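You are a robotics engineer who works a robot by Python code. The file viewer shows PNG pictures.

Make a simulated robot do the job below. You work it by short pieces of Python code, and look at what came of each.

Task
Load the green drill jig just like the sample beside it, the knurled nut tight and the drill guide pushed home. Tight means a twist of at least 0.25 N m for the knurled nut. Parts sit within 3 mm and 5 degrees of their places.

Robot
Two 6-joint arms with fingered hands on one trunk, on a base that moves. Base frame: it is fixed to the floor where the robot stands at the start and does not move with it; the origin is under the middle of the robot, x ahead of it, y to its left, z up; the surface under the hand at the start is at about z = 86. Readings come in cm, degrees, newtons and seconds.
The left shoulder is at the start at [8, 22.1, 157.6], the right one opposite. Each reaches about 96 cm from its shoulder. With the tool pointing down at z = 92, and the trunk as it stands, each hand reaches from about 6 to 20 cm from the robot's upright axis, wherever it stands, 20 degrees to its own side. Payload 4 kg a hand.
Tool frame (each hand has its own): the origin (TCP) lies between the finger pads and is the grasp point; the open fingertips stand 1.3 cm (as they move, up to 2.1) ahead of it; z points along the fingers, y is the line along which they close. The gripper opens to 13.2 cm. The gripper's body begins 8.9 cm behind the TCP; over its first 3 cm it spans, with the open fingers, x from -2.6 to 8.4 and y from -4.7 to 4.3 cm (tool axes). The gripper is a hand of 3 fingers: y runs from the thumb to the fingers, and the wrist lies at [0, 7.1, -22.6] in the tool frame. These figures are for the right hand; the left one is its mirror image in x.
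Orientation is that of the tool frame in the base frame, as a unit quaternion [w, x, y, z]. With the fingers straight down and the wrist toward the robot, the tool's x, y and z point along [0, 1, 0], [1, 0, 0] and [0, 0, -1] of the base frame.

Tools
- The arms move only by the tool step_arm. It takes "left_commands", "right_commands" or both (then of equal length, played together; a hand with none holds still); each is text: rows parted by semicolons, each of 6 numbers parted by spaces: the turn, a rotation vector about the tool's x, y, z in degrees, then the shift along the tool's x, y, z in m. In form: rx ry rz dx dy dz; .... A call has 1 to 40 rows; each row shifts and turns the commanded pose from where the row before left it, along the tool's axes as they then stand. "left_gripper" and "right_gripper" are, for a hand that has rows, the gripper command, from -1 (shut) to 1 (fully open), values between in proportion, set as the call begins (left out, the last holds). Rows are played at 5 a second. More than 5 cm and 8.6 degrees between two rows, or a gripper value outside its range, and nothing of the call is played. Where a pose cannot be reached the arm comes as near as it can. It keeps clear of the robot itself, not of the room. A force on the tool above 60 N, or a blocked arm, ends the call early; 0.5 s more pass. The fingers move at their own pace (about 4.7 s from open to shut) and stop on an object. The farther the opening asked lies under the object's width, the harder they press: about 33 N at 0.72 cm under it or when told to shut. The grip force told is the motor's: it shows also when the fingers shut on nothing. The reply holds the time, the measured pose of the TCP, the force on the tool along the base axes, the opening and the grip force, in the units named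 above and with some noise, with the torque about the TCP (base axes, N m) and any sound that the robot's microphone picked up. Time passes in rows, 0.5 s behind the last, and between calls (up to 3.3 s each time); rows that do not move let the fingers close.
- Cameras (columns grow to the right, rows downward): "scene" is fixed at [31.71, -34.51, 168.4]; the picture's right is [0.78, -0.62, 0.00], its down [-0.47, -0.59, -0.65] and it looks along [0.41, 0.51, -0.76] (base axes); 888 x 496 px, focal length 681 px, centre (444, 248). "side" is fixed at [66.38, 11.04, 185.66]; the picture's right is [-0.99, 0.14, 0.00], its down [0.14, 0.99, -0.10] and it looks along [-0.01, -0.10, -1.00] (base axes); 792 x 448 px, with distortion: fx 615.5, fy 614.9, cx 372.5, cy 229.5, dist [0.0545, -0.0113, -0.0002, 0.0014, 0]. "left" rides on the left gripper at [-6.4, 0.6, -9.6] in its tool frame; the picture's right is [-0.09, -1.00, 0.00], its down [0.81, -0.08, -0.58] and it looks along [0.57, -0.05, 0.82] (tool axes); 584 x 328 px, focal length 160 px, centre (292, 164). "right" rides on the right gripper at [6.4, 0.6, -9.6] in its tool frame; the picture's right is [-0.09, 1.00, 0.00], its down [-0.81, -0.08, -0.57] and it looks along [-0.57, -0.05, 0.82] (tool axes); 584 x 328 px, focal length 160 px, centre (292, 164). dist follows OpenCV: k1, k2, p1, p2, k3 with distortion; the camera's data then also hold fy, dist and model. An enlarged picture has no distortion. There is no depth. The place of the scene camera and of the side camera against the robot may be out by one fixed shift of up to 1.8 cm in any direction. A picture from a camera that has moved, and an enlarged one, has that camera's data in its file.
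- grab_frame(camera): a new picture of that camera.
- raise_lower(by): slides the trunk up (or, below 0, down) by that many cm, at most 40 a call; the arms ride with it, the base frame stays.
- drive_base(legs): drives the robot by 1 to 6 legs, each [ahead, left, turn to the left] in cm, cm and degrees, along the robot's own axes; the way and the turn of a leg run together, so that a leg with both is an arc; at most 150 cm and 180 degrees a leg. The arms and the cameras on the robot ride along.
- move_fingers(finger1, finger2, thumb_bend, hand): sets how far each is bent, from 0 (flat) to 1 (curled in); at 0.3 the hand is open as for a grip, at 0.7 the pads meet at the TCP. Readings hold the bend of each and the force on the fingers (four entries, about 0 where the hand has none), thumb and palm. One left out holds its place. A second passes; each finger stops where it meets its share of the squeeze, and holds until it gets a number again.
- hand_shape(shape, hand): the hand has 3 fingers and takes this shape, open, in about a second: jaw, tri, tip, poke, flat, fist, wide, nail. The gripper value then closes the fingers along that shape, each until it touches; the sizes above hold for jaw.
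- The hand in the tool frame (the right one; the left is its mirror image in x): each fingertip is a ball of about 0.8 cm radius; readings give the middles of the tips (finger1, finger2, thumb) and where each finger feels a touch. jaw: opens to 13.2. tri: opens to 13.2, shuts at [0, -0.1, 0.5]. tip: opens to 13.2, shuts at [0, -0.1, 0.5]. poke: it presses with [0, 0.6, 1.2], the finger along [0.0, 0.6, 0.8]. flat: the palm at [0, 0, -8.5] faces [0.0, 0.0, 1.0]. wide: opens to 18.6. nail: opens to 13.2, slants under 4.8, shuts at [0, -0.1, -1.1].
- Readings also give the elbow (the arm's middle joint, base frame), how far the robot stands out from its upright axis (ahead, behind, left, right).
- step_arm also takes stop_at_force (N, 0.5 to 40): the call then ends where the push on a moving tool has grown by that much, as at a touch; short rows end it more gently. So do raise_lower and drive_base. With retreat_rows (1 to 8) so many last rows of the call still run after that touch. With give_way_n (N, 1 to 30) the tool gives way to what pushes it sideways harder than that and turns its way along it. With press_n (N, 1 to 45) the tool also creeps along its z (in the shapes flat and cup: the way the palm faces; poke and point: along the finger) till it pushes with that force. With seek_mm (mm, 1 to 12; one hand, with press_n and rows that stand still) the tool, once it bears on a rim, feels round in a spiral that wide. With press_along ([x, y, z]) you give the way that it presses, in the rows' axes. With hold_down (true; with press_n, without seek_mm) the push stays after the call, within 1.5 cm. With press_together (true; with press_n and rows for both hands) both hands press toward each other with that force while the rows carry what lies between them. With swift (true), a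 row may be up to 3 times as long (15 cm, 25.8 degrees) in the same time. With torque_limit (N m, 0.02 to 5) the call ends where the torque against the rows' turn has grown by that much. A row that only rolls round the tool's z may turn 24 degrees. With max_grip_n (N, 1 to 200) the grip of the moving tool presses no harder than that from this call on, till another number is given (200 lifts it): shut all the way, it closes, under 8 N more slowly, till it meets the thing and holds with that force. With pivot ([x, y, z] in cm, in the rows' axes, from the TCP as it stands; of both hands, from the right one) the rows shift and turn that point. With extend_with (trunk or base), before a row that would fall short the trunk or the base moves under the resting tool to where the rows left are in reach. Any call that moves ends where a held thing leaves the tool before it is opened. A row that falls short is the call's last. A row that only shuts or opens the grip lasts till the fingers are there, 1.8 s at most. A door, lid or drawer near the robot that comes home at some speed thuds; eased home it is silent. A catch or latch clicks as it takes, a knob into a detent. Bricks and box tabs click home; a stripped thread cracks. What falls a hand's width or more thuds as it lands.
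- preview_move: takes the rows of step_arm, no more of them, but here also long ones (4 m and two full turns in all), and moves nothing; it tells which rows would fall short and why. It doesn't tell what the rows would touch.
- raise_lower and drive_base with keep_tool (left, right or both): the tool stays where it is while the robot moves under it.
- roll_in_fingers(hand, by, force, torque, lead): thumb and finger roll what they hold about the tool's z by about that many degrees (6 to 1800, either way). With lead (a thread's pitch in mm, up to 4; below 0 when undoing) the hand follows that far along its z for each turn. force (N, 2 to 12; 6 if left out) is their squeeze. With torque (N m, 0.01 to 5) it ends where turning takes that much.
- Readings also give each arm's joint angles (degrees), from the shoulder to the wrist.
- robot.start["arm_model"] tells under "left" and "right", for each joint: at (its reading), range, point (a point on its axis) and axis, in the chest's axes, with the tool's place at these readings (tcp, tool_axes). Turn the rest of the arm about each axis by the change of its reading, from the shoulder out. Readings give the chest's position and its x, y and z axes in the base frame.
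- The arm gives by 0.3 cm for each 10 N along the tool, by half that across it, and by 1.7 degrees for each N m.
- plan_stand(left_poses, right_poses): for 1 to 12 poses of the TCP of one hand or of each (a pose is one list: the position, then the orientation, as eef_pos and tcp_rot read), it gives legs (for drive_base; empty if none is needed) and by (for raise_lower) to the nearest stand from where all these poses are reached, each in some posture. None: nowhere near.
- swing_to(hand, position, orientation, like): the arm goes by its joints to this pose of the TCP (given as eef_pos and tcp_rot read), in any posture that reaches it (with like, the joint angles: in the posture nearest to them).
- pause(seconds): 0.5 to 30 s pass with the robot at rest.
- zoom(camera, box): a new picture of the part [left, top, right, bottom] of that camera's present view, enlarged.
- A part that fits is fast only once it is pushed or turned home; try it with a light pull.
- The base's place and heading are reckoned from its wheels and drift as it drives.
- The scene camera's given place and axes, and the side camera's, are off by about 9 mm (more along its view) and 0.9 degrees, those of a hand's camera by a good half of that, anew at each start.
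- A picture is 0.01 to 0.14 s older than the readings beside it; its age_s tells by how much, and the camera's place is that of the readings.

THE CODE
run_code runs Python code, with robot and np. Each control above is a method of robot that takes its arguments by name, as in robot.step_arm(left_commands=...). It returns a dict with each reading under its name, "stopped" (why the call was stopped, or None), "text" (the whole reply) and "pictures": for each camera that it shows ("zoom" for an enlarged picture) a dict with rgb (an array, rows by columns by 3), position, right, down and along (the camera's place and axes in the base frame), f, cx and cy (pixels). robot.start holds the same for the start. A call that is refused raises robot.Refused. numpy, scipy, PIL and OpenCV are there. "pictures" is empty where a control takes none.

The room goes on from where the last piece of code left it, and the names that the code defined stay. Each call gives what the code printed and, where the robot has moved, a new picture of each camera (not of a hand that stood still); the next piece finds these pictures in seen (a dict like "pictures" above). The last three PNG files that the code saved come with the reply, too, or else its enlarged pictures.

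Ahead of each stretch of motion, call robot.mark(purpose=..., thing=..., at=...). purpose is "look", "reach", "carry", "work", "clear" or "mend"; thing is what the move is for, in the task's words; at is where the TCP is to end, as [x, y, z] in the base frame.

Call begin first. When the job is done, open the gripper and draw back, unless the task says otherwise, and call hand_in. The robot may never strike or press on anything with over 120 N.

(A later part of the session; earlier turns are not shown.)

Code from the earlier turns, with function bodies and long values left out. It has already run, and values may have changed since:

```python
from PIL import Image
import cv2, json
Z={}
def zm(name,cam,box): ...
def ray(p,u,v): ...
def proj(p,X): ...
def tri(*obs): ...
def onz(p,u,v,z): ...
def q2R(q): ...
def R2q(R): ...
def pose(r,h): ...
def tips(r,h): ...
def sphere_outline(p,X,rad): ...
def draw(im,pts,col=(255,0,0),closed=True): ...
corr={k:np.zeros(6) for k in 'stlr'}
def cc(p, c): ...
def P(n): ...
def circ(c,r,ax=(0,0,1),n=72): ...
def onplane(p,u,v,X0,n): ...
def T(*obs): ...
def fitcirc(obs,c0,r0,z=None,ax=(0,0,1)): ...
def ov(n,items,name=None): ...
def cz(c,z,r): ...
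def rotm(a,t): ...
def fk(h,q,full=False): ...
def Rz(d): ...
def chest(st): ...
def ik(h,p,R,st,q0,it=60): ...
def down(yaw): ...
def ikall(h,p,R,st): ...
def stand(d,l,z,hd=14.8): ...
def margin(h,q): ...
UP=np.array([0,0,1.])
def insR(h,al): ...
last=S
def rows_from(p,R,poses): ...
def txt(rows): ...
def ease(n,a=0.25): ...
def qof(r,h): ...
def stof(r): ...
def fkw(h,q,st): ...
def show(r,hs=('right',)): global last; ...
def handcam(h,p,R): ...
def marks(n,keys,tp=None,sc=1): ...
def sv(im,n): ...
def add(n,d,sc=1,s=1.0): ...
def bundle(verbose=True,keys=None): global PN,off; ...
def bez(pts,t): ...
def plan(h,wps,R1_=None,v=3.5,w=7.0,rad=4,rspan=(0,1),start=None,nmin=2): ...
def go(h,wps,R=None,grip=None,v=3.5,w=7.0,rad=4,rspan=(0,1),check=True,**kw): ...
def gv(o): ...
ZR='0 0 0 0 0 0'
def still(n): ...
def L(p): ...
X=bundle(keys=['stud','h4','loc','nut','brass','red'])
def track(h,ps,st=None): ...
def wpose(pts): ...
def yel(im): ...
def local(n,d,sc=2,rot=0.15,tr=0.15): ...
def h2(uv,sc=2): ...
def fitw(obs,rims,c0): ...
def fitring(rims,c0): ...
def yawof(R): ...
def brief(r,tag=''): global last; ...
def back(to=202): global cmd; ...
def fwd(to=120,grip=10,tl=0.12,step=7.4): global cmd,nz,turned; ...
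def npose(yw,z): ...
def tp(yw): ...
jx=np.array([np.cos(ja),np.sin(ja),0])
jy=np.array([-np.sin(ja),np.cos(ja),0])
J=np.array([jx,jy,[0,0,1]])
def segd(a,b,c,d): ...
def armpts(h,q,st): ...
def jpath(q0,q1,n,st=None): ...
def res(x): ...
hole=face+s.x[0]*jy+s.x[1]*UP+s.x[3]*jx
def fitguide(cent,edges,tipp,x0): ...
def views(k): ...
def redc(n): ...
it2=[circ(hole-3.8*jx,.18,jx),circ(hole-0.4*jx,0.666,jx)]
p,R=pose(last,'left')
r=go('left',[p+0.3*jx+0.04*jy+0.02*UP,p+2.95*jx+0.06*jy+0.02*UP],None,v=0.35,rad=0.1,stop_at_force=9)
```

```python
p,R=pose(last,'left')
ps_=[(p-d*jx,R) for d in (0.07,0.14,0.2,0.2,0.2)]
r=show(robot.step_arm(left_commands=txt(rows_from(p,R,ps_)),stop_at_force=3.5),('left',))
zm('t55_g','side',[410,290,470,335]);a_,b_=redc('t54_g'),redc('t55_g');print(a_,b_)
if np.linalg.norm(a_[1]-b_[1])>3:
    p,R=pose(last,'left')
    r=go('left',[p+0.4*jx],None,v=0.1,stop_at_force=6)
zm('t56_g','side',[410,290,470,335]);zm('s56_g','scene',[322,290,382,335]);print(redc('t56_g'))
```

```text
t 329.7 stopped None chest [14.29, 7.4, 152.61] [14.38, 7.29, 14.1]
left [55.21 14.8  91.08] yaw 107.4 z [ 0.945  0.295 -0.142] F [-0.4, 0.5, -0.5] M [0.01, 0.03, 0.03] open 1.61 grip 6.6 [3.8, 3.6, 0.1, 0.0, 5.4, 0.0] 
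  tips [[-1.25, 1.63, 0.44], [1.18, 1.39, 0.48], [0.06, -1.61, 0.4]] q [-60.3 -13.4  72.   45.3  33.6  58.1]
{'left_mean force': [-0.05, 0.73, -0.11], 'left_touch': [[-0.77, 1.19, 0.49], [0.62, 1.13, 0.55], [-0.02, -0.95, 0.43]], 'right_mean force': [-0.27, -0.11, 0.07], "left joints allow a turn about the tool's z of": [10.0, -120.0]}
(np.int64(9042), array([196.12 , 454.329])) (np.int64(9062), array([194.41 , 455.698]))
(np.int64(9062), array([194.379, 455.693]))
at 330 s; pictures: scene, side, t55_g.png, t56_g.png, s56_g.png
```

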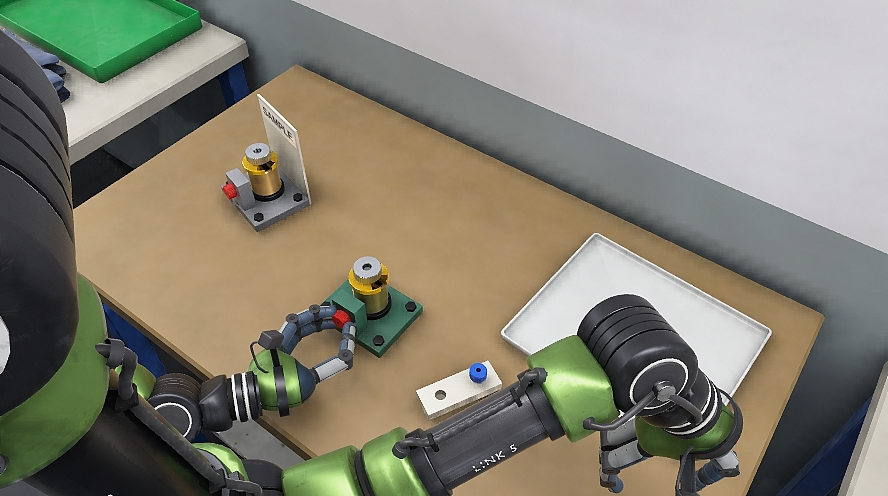

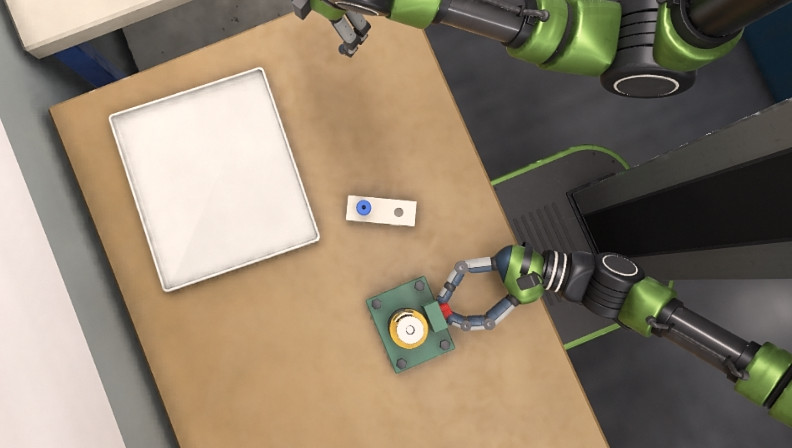

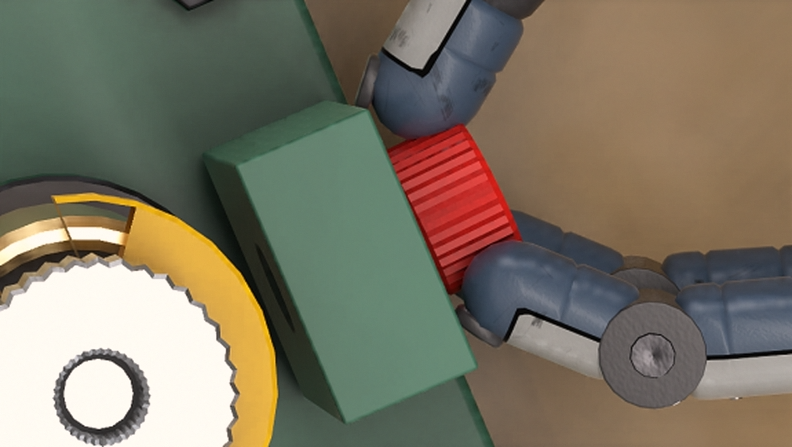

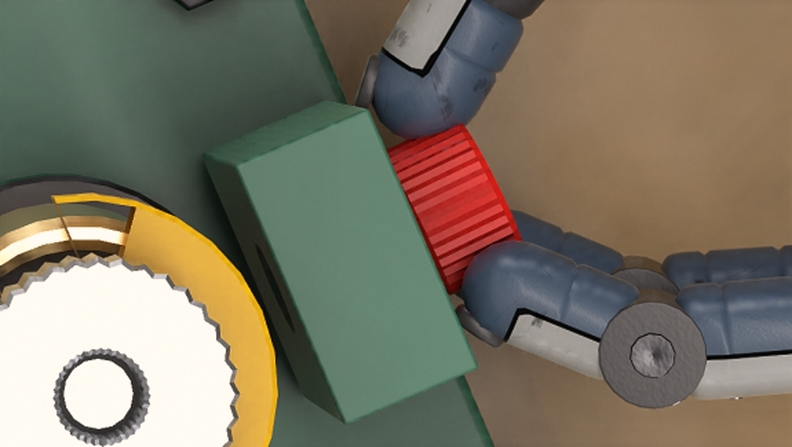

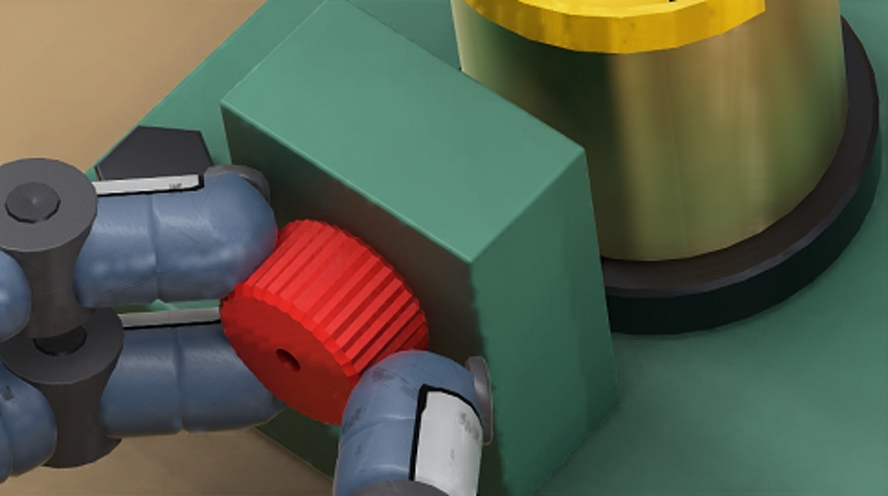

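```python
p,R=pose(last,'left')
print(p,R)
print(jx,jy)
zm('t58_g','side',[410,290,470,335])
zm('s58_g','scene',[322,290,382,335])
try:
    print(redc('t58_g'))
except Exception as e: print(e)
print(ZR, gv(4))
```

```text
[55.21 14.8  91.08] [[-0.134 -0.299  0.945]
 [-0.05   0.954  0.295]
 [-0.99  -0.008 -0.142]]
[0.967 0.253 0.   ] [-0.253  0.967  0.   ]
(np.int64(9061), array([194.444, 455.716]))
0 0 0 0 0 0 -0.3939393939393939
at 330 s; pictures: t58_g.png, s58_g.png
```

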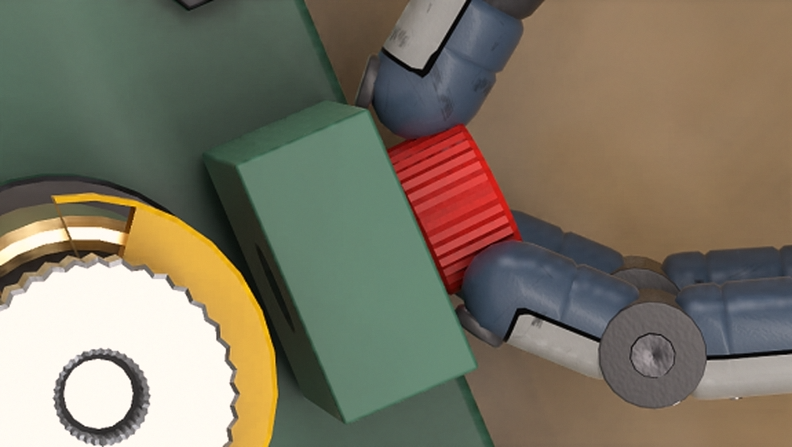

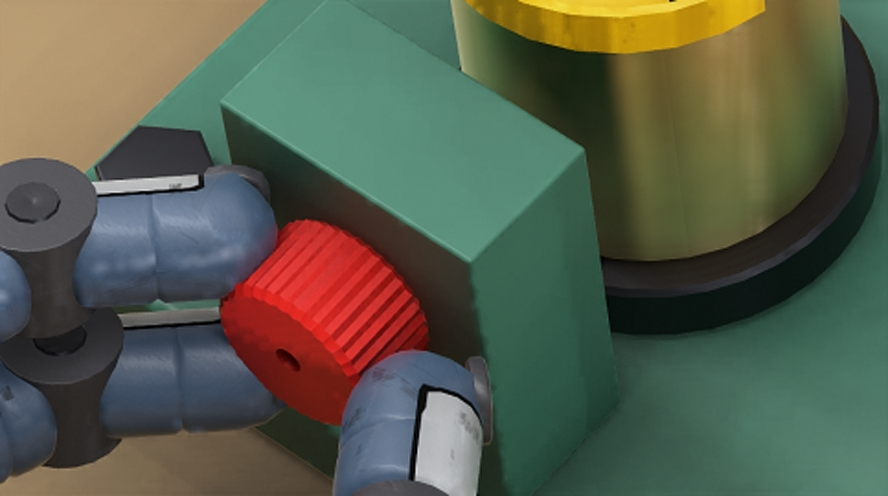

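```python
p,R=pose(last,'left')
robot.mark(purpose='work',thing='red drill guide',at=L(p+0.2*jx))
d=R.T@(0.1*jx)/100
row='0 0 0 %.5f %.5f %.5f'%tuple(d)
r=show(robot.step_arm(left_commands=';'.join([row]*2),stop_at_force=5),('left',))
p,R=pose(last,'left')
robot.mark(purpose='clear',thing='red drill guide',at=L(p-3*jx+np.array([0,0,10.])))
r=show(robot.step_arm(left_commands=ZR,left_gripper=gv(4.5)),('left',))
zm('t59_g','side',[410,290,470,335])
zm('s59_g','scene',[322,290,382,335])
print(redc('t59_g'))
```

```text
t 330.5 stopped None chest [14.25, 7.41, 152.61] [14.38, 7.29, 14.1]
left [55.36 14.79 91.  ] yaw 107.4 z [ 0.945  0.295 -0.142] F [-3.6, 1.0, -0.3] M [0.0, -0.03, 0.02] open 1.6 grip 5.9 [4.2, 3.9, 0.1, 0.1, 6.5, 0.0] 
  tips [[-1.25, 1.63, 0.44], [1.21, 1.56, 0.48], [0.06, -1.61, 0.4]] q [-60.1 -13.4  72.   45.2  33.4  58.2]
{'left_touch': [[-0.81, 1.23, 0.53], [0.56, 1.08, 0.52], [-0.09, -1.12, 0.7]], "left joints allow a turn about the tool's z of": [10.0, -120.0]}
t 332.0 stopped None chest [14.28, 7.38, 152.61] [14.38, 7.29, 14.1]
left [55.41 14.77 91.1 ] yaw 107.4 z [ 0.945  0.295 -0.141] F [0.3, -1.2, 0.2] M [-0.03, 0.01, -0.02] open 4.64 grip 0.0 [0.0, 0.0, 0.1, 0.1, 0.1, 0.0] 
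  tips [[-1.23, 3.1, 0.44], [1.25, 3.11, 0.5], [-0.05, -3.15, 0.35]] q [-60.  -13.4  72.   45.   33.3  58.2]
{'left_mean force': [-1.32, 0.12, -0.51], 'right_mean force': [0.04, 0.07, 0.16], "left joints allow a turn about the tool's z of": [10.0, -120.0]}
(np.int64(11627), array([200.129, 463.729]))
at 332 s; pictures: scene, left, side, t59_g.png, s59_g.png
```

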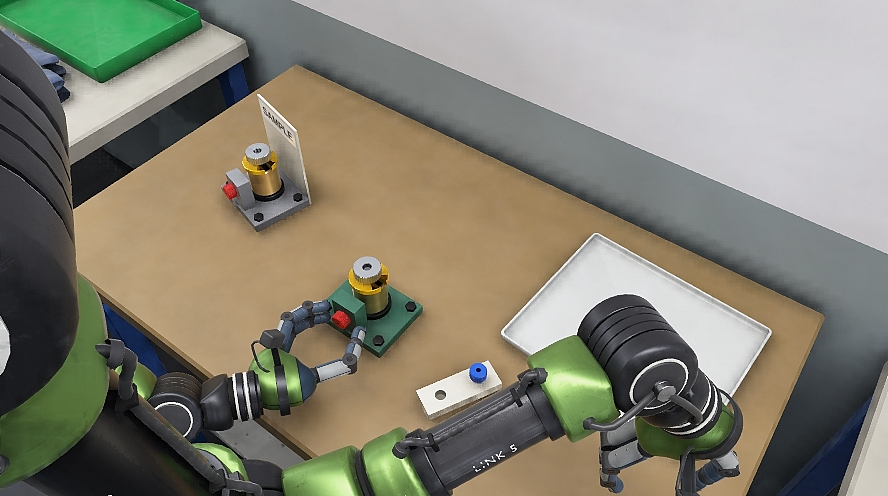

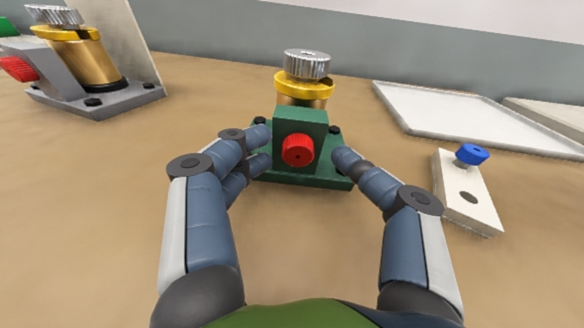

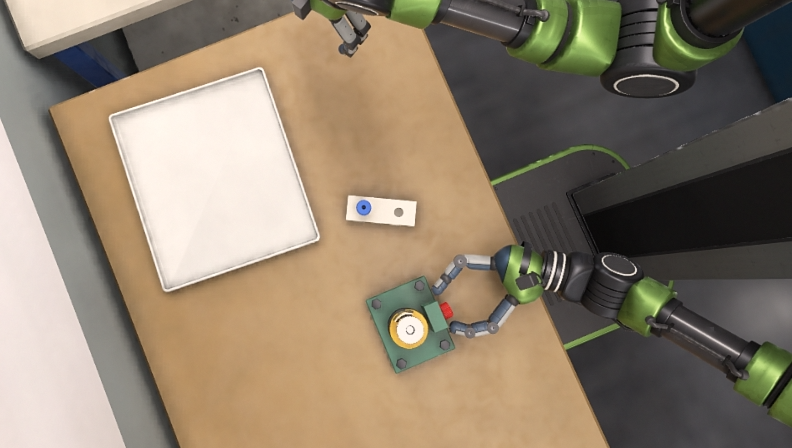

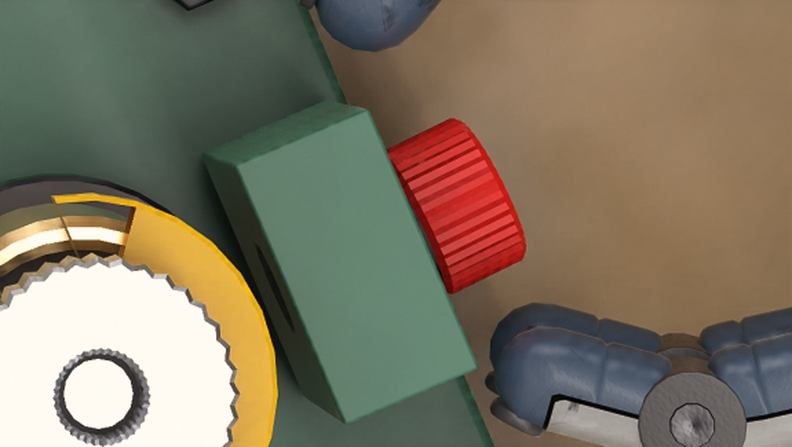

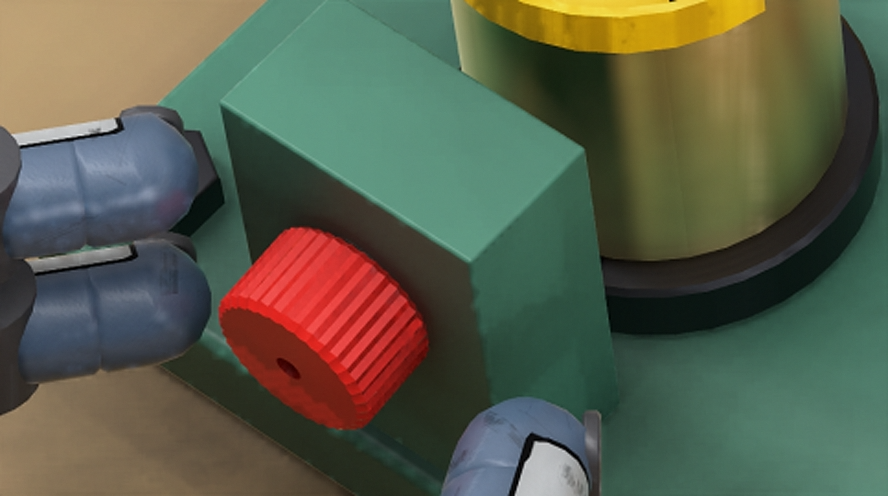

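```python
import inspect,glob,os
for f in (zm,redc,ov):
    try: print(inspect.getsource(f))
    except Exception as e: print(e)
print(hole)
print({k:v for k,v in list(X.items())[-20:]})
print(sorted(glob.glob('*_g*.png'),key=os.path.getmtime))
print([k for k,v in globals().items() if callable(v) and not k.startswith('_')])
zm('l59_g','left',[255,125,345,175])
```

```text
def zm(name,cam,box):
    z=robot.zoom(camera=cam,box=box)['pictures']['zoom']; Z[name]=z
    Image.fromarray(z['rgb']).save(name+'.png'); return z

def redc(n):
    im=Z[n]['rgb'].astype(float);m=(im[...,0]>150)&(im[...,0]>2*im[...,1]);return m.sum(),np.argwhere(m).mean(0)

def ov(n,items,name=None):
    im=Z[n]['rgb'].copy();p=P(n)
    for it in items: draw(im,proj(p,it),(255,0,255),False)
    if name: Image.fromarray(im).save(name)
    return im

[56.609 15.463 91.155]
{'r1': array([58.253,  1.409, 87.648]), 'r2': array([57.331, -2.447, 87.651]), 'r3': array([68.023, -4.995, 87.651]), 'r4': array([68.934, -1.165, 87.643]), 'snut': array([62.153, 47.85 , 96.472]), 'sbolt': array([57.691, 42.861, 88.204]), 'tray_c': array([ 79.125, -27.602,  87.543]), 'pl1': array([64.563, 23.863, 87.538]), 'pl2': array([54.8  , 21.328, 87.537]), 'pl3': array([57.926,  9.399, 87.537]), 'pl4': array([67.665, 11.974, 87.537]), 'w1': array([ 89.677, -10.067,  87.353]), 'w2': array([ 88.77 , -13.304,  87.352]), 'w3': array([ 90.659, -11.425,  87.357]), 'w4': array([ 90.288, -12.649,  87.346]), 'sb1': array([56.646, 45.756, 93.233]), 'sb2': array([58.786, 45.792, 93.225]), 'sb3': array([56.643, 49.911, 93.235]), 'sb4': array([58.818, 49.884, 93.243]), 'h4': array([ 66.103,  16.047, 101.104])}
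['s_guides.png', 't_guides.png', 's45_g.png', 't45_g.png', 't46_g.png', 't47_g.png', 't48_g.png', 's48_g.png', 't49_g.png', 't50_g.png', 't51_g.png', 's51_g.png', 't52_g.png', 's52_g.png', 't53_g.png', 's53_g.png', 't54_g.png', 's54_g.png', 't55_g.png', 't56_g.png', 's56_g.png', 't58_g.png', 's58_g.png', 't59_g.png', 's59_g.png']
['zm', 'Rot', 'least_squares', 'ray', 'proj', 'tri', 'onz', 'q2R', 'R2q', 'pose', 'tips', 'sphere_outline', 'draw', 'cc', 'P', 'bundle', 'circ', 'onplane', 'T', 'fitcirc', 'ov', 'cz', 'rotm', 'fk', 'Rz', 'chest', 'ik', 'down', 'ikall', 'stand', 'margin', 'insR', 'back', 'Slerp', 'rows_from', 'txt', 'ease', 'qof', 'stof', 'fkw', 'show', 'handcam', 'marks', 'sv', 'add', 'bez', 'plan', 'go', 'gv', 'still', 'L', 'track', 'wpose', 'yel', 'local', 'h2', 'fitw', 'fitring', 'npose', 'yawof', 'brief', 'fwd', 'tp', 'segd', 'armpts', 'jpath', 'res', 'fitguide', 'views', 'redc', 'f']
at 332 s; pictures: l59_g.png
```

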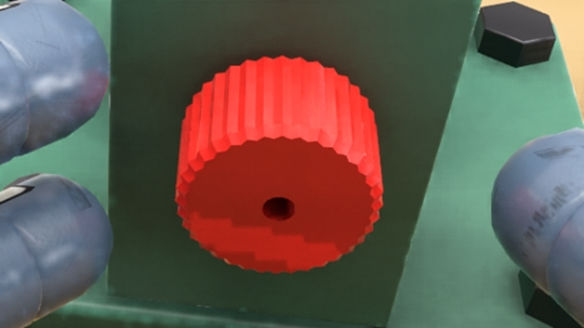

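```python
for n in ['t51_g','t52_g','t53_g','t54_g','t55_g','t56_g','t58_g','t59_g']:
    print(n,redc(n))
ims=[Z[n]['rgb'][60:340,330:600] for n in ['t51_g','t52_g','t53_g','t54_g','t59_g']]
a=np.hstack(ims)
ims=[Z[n]['rgb'][190:470,190:460] for n in ['s51_g','s52_g','s53_g','s54_g','s59_g']]
b=np.hstack(ims)
Image.fromarray(np.vstack([a,b])).save('cmp.png')
```

```text
t51_g (np.int64(9648), array([187.867, 467.88 ]))
t52_g (np.int64(9107), array([180.236, 486.531]))
t53_g (np.int64(9247), array([168.229, 528.858]))
t54_g (np.int64(9042), array([196.12 , 454.329]))
t55_g (np.int64(9062), array([194.41 , 455.698]))
t56_g (np.int64(9062), array([194.379, 455.693]))
t58_g (np.int64(9061), array([194.444, 455.716]))
t59_g (np.int64(11627), array([200.129, 463.729]))
at 332 s; pictures: cmp.png
```

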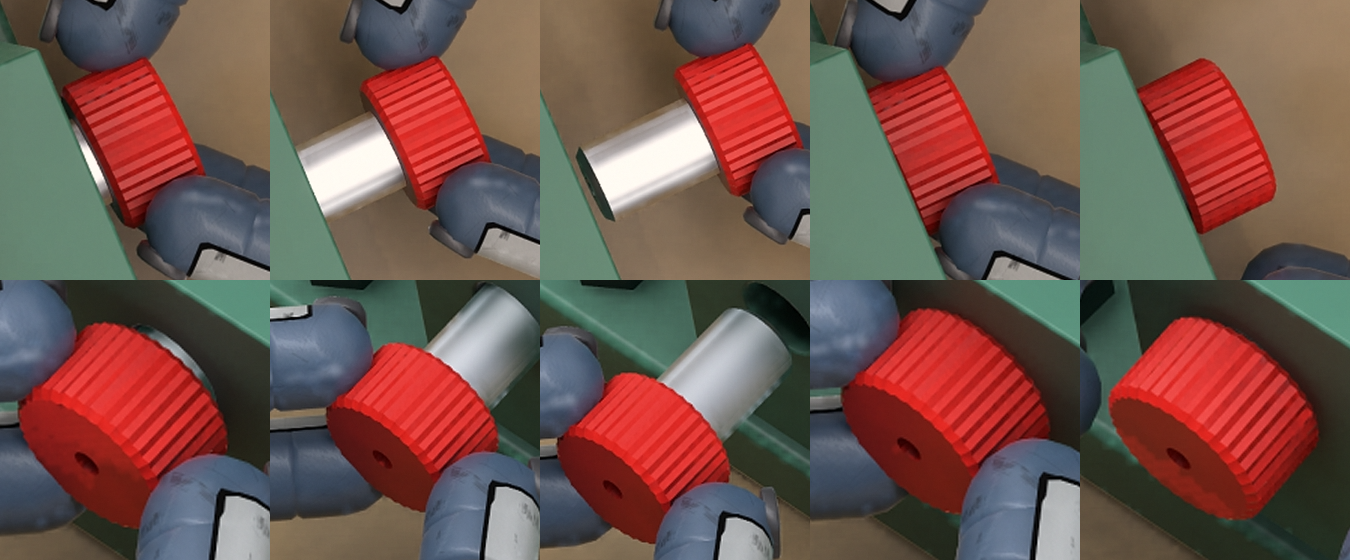

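```python
for n in ['t45_g','t46_g','t47_g','t48_g','t49_g','t50_g']:
    print(n,redc(n),Z[n]['f'],Z[n]['cx'],Z[n]['cy'])
print(Z['t59_g']['f'],Z['t59_g']['cx'],Z['t59_g']['cy'])
ims=[cv2.resize(Z[n]['rgb'][90:320,350:560],None,fx=2,fy=2,interpolation=cv2.INTER_CUBIC) for n in ['t45_g','t48_g','t59_g']]
a=np.hstack(ims)
ims=[cv2.resize(Z[n]['rgb'][205:445,220:430],None,fx=2,fy=2,interpolation=cv2.INTER_CUBIC) for n in ['s45_g','s48_g','s59_g']]
b=np.hstack(ims)
Image.fromarray(np.vstack([a,b])).save('cmp.png')
print(corr)
```

```text
t45_g (np.int64(12119), array([208.18 , 455.539])) 6113.1 -272.7 -600.1
t46_g (np.int64(12144), array([207.105, 455.101])) 6113.1 -272.7 -600.1
t47_g (np.int64(12508), array([208.015, 462.919])) 6113.1 -272.7 -600.1
t48_g (np.int64(12530), array([208.209, 462.998])) 6113.1 -272.7 -600.1
t49_g (np.int64(9756), array([199.148, 460.522])) 6113.1 -272.7 -600.1
t50_g (np.int64(9245), array([194.11 , 455.632])) 6113.1 -272.7 -600.1
6113.1 -272.7 -600.1
{'s': array([ 1.136,  0.077, -1.279,  0.258,  0.71 ,  0.372]), 't': array([-0.899, -0.902,  0.302, -0.255,  0.543,  0.276]), 'l': array([-0.54 ,  0.234, -0.406, -0.372, -0.444, -0.022]), 'r': array([-0.398, -0.036,  0.614, -0.104, -0.158, -0.472])}
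at 332 s; pictures: cmp.png
```

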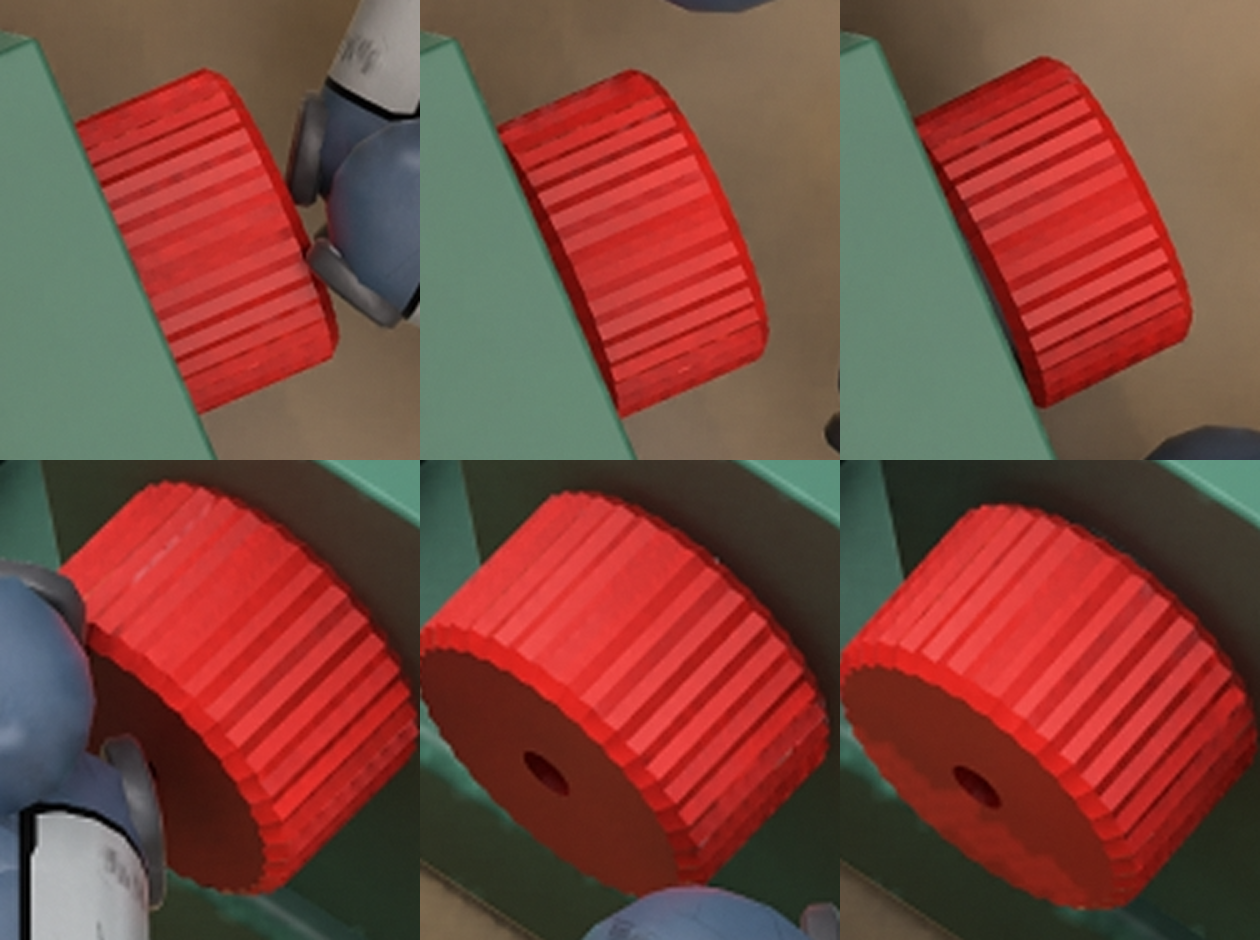

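```python
def kdir(n,c,rad=28,rng=(-70,0)):
    im=Z[n]['rgb'].astype(float).sum(2)
    yy,xx=np.mgrid[:im.shape[0],:im.shape[1]]
    m=(xx-c[0])**2+(yy-c[1])**2<rad**2
    x=xx[m]-c[0];y=yy[m]-c[1];v=im[m]
    best=[]
    for a in np.arange(rng[0],rng[1],0.1):
        t=-x*np.sin(np.radians(a))+y*np.cos(np.radians(a))
        o=np.argsort(t);tt=t[o];vv=v[o]
        W=np.exp(-0.5*((tt[:,None]-tt[None,::3])/0.5)**2)
        pr=W@vv[::3]/W.sum(1)
        best.append((np.mean((pr-vv)**2),a))
    return min(best)[1]
def axis(tn,tc,sn,sc):
    ns=[]
    for n,c,rg in((tn,tc,(-32,-16)),(sn,sc,(-56,-38))):
        a=kdir(n,c,26,rg);p_=P(n)
        o,d1=ray(p_,*c);o,d2=ray(p_,c[0]+30*np.cos(np.radians(a)),c[1]+30*np.sin(np.radians(a)))
        nn=np.cross(d1,d2);ns.append(nn/np.linalg.norm(nn));print(n,round(a,1))
    a=np.cross(*ns);a/=np.linalg.norm(a);a*=np.sign(a@jx)
    print('yaw',np.degrees(np.arcsin(a@jy)),'pitch',np.degrees(np.arcsin(a[2])),'tot',np.degrees(np.arccos(a@jx)))
axis('t45_g',(455,208),'s45_g',(345,300))
axis('t48_g',(465,208),'s48_g',(345,305))
axis('t59_g',(465,200),'s59_g',(348,312))
for s_,uv,t_ in(('s48_g',(283.3,361.5),'t48_g'),('s59_g',(288.7,368.3),'t59_g')):
    pass
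Xc,e=tri((P('s59_g'),288.7,368.3),(P('l59_g'),278.5,209))
print(Xc,e,np.array([(Xc-hole)@jx,(Xc-hole)@jy,(Xc-hole)[2]]))
```

```text
t45_g -23.0
s45_g -44.6
yaw -0.23673480305469496 pitch 0.11718917495759291 tot 0.2641530352055745
t48_g -23.1
s48_g -46.1
yaw -0.41426107827317576 pitch 3.3682042710056668 tot 3.39364233160683
t59_g -26.1
s59_g -48.5
yaw 2.605727402563547 pitch 2.511296736408962 tot 3.620102039753923
[55.111 14.878 91.145] [0.029 0.029] [-1.597 -0.187 -0.01 ]
at 332 s; pictures: none, as the robot has not moved
```

```python
p,R=pose(last,'left')
end=p-4.5*jx+np.array([0,0,13.])
robot.mark(purpose='clear',thing='red drill guide',at=L(end))
try:
    go('left',[p-3.5*jx+np.array([0,0,1.5]),end],None,grip=1,v=2.5,rad=2.5)
except RuntimeError as e:
    print(e)
zm('t60_g','side',[410,290,470,335])
zm('s60_g','scene',[322,290,382,335])
print(redc('t60_g'))
```

```text
t 334.1 stopped None chest [14.26, 7.41, 152.61] [14.38, 7.29, 14.1]
left [ 51.15  13.54 103.98] yaw 107.3 z [ 0.945  0.293 -0.147] F [-0.3, 0.4, 0.0] M [0.03, 0.0, 0.0] open 13.13 grip 0.1 [0.0, 0.1, 0.0, 0.0, 0.1, 0.1] 
  tips [[-1.23, 7.41, 0.47], [1.19, 7.39, 0.5], [-0.09, -7.52, 0.37]] q [-70.9 -25.1 104.9  85.5  33.7  15.2]
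{"left joints allow a turn about the tool's z of": [150.0, -140.0]}
(np.int64(12907), array([201.466, 462.737]))
at 334 s; pictures: scene, left, side, t60_g.png, s60_g.png
```

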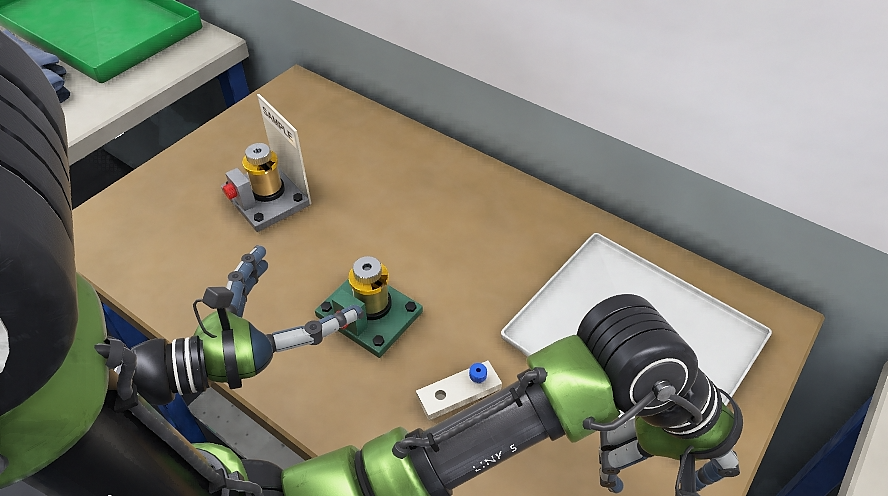

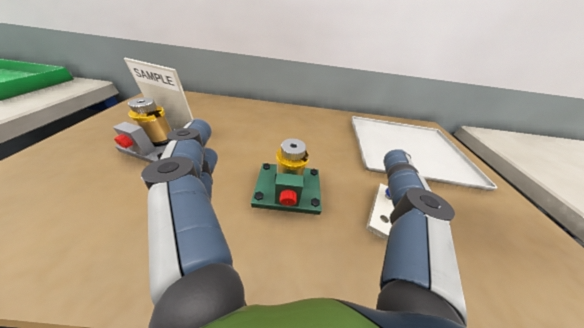

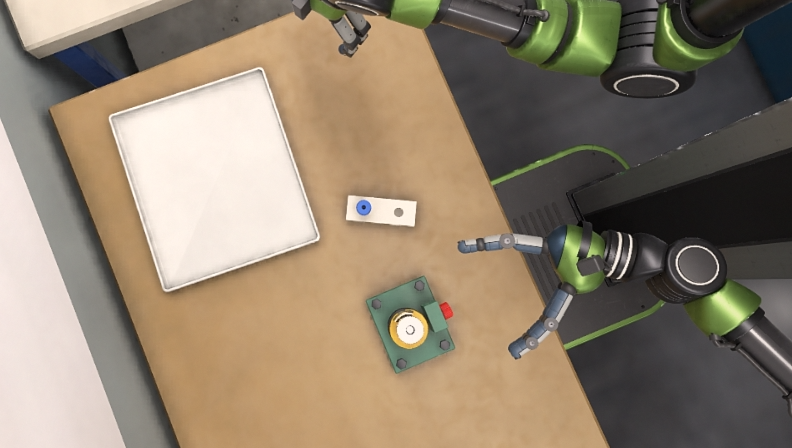

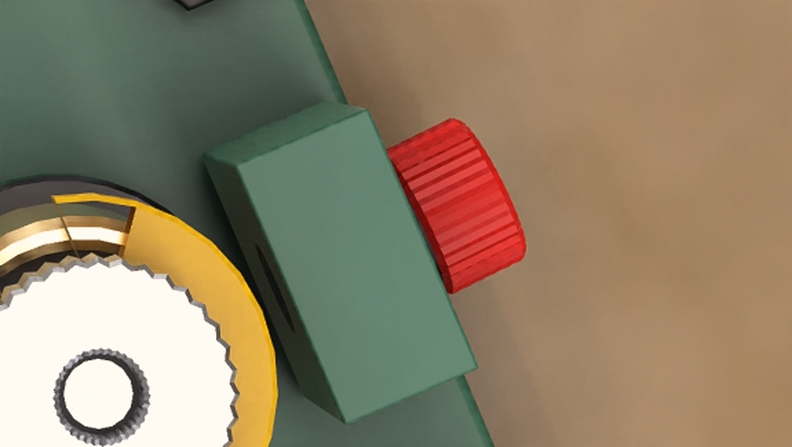

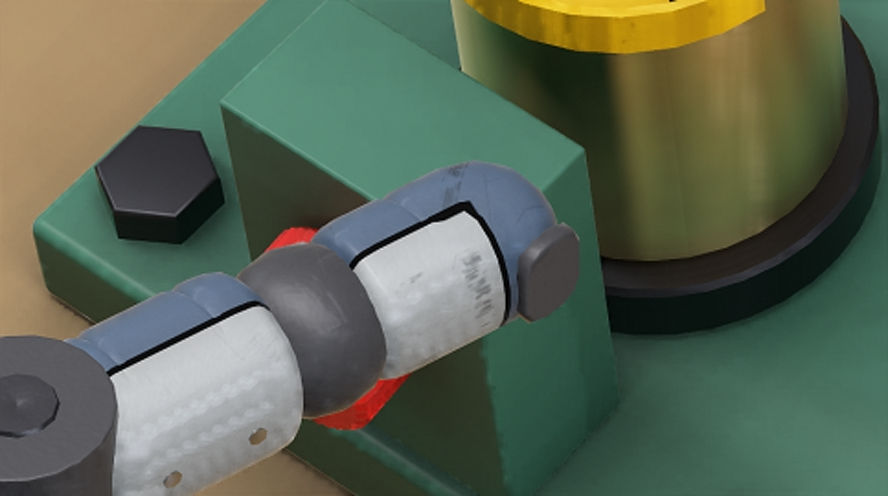

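```python
zm('s61_j','scene',[280,245,480,357])
zm('s61_s','scene',[172,128,372,240])
zm('l61_j','left',[215,132,365,216])
```

```text
at 334 s; pictures: s61_j.png, s61_s.png, l61_j.png
```

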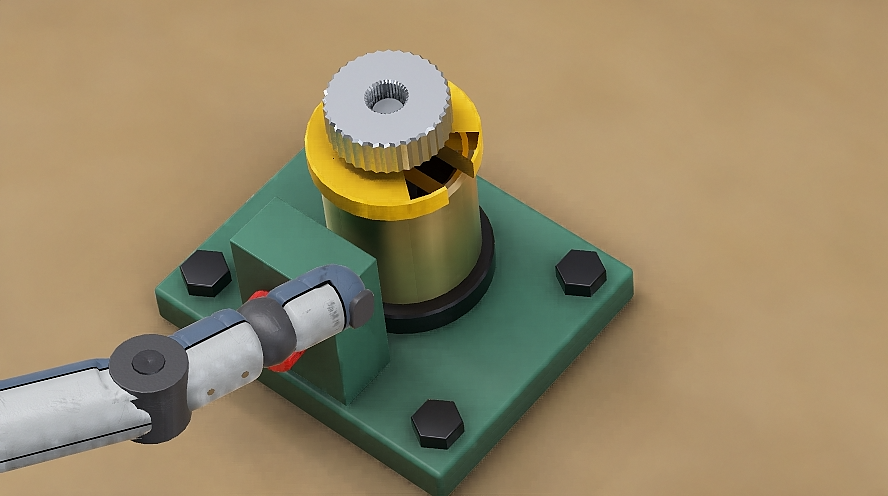

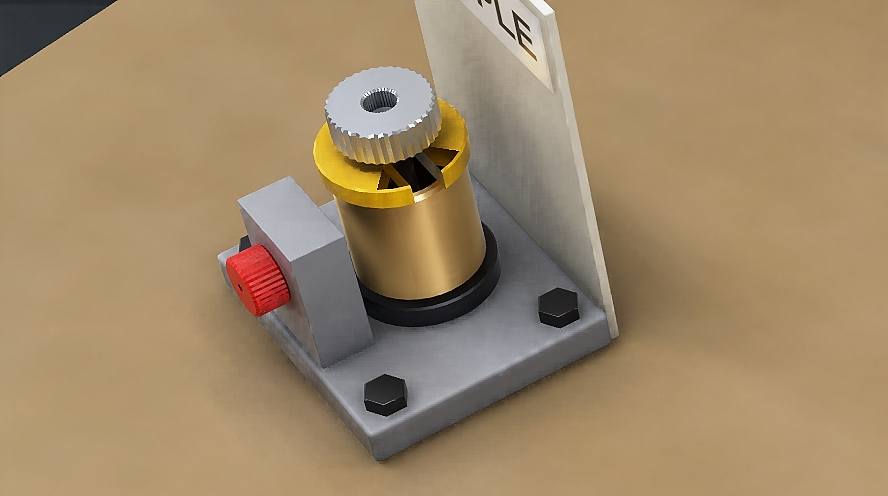

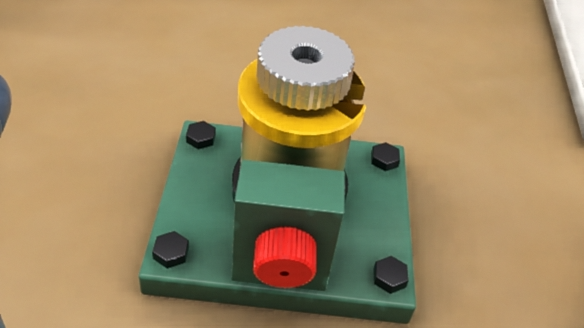

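Request:
hand_in()

```text
Handed in.
```

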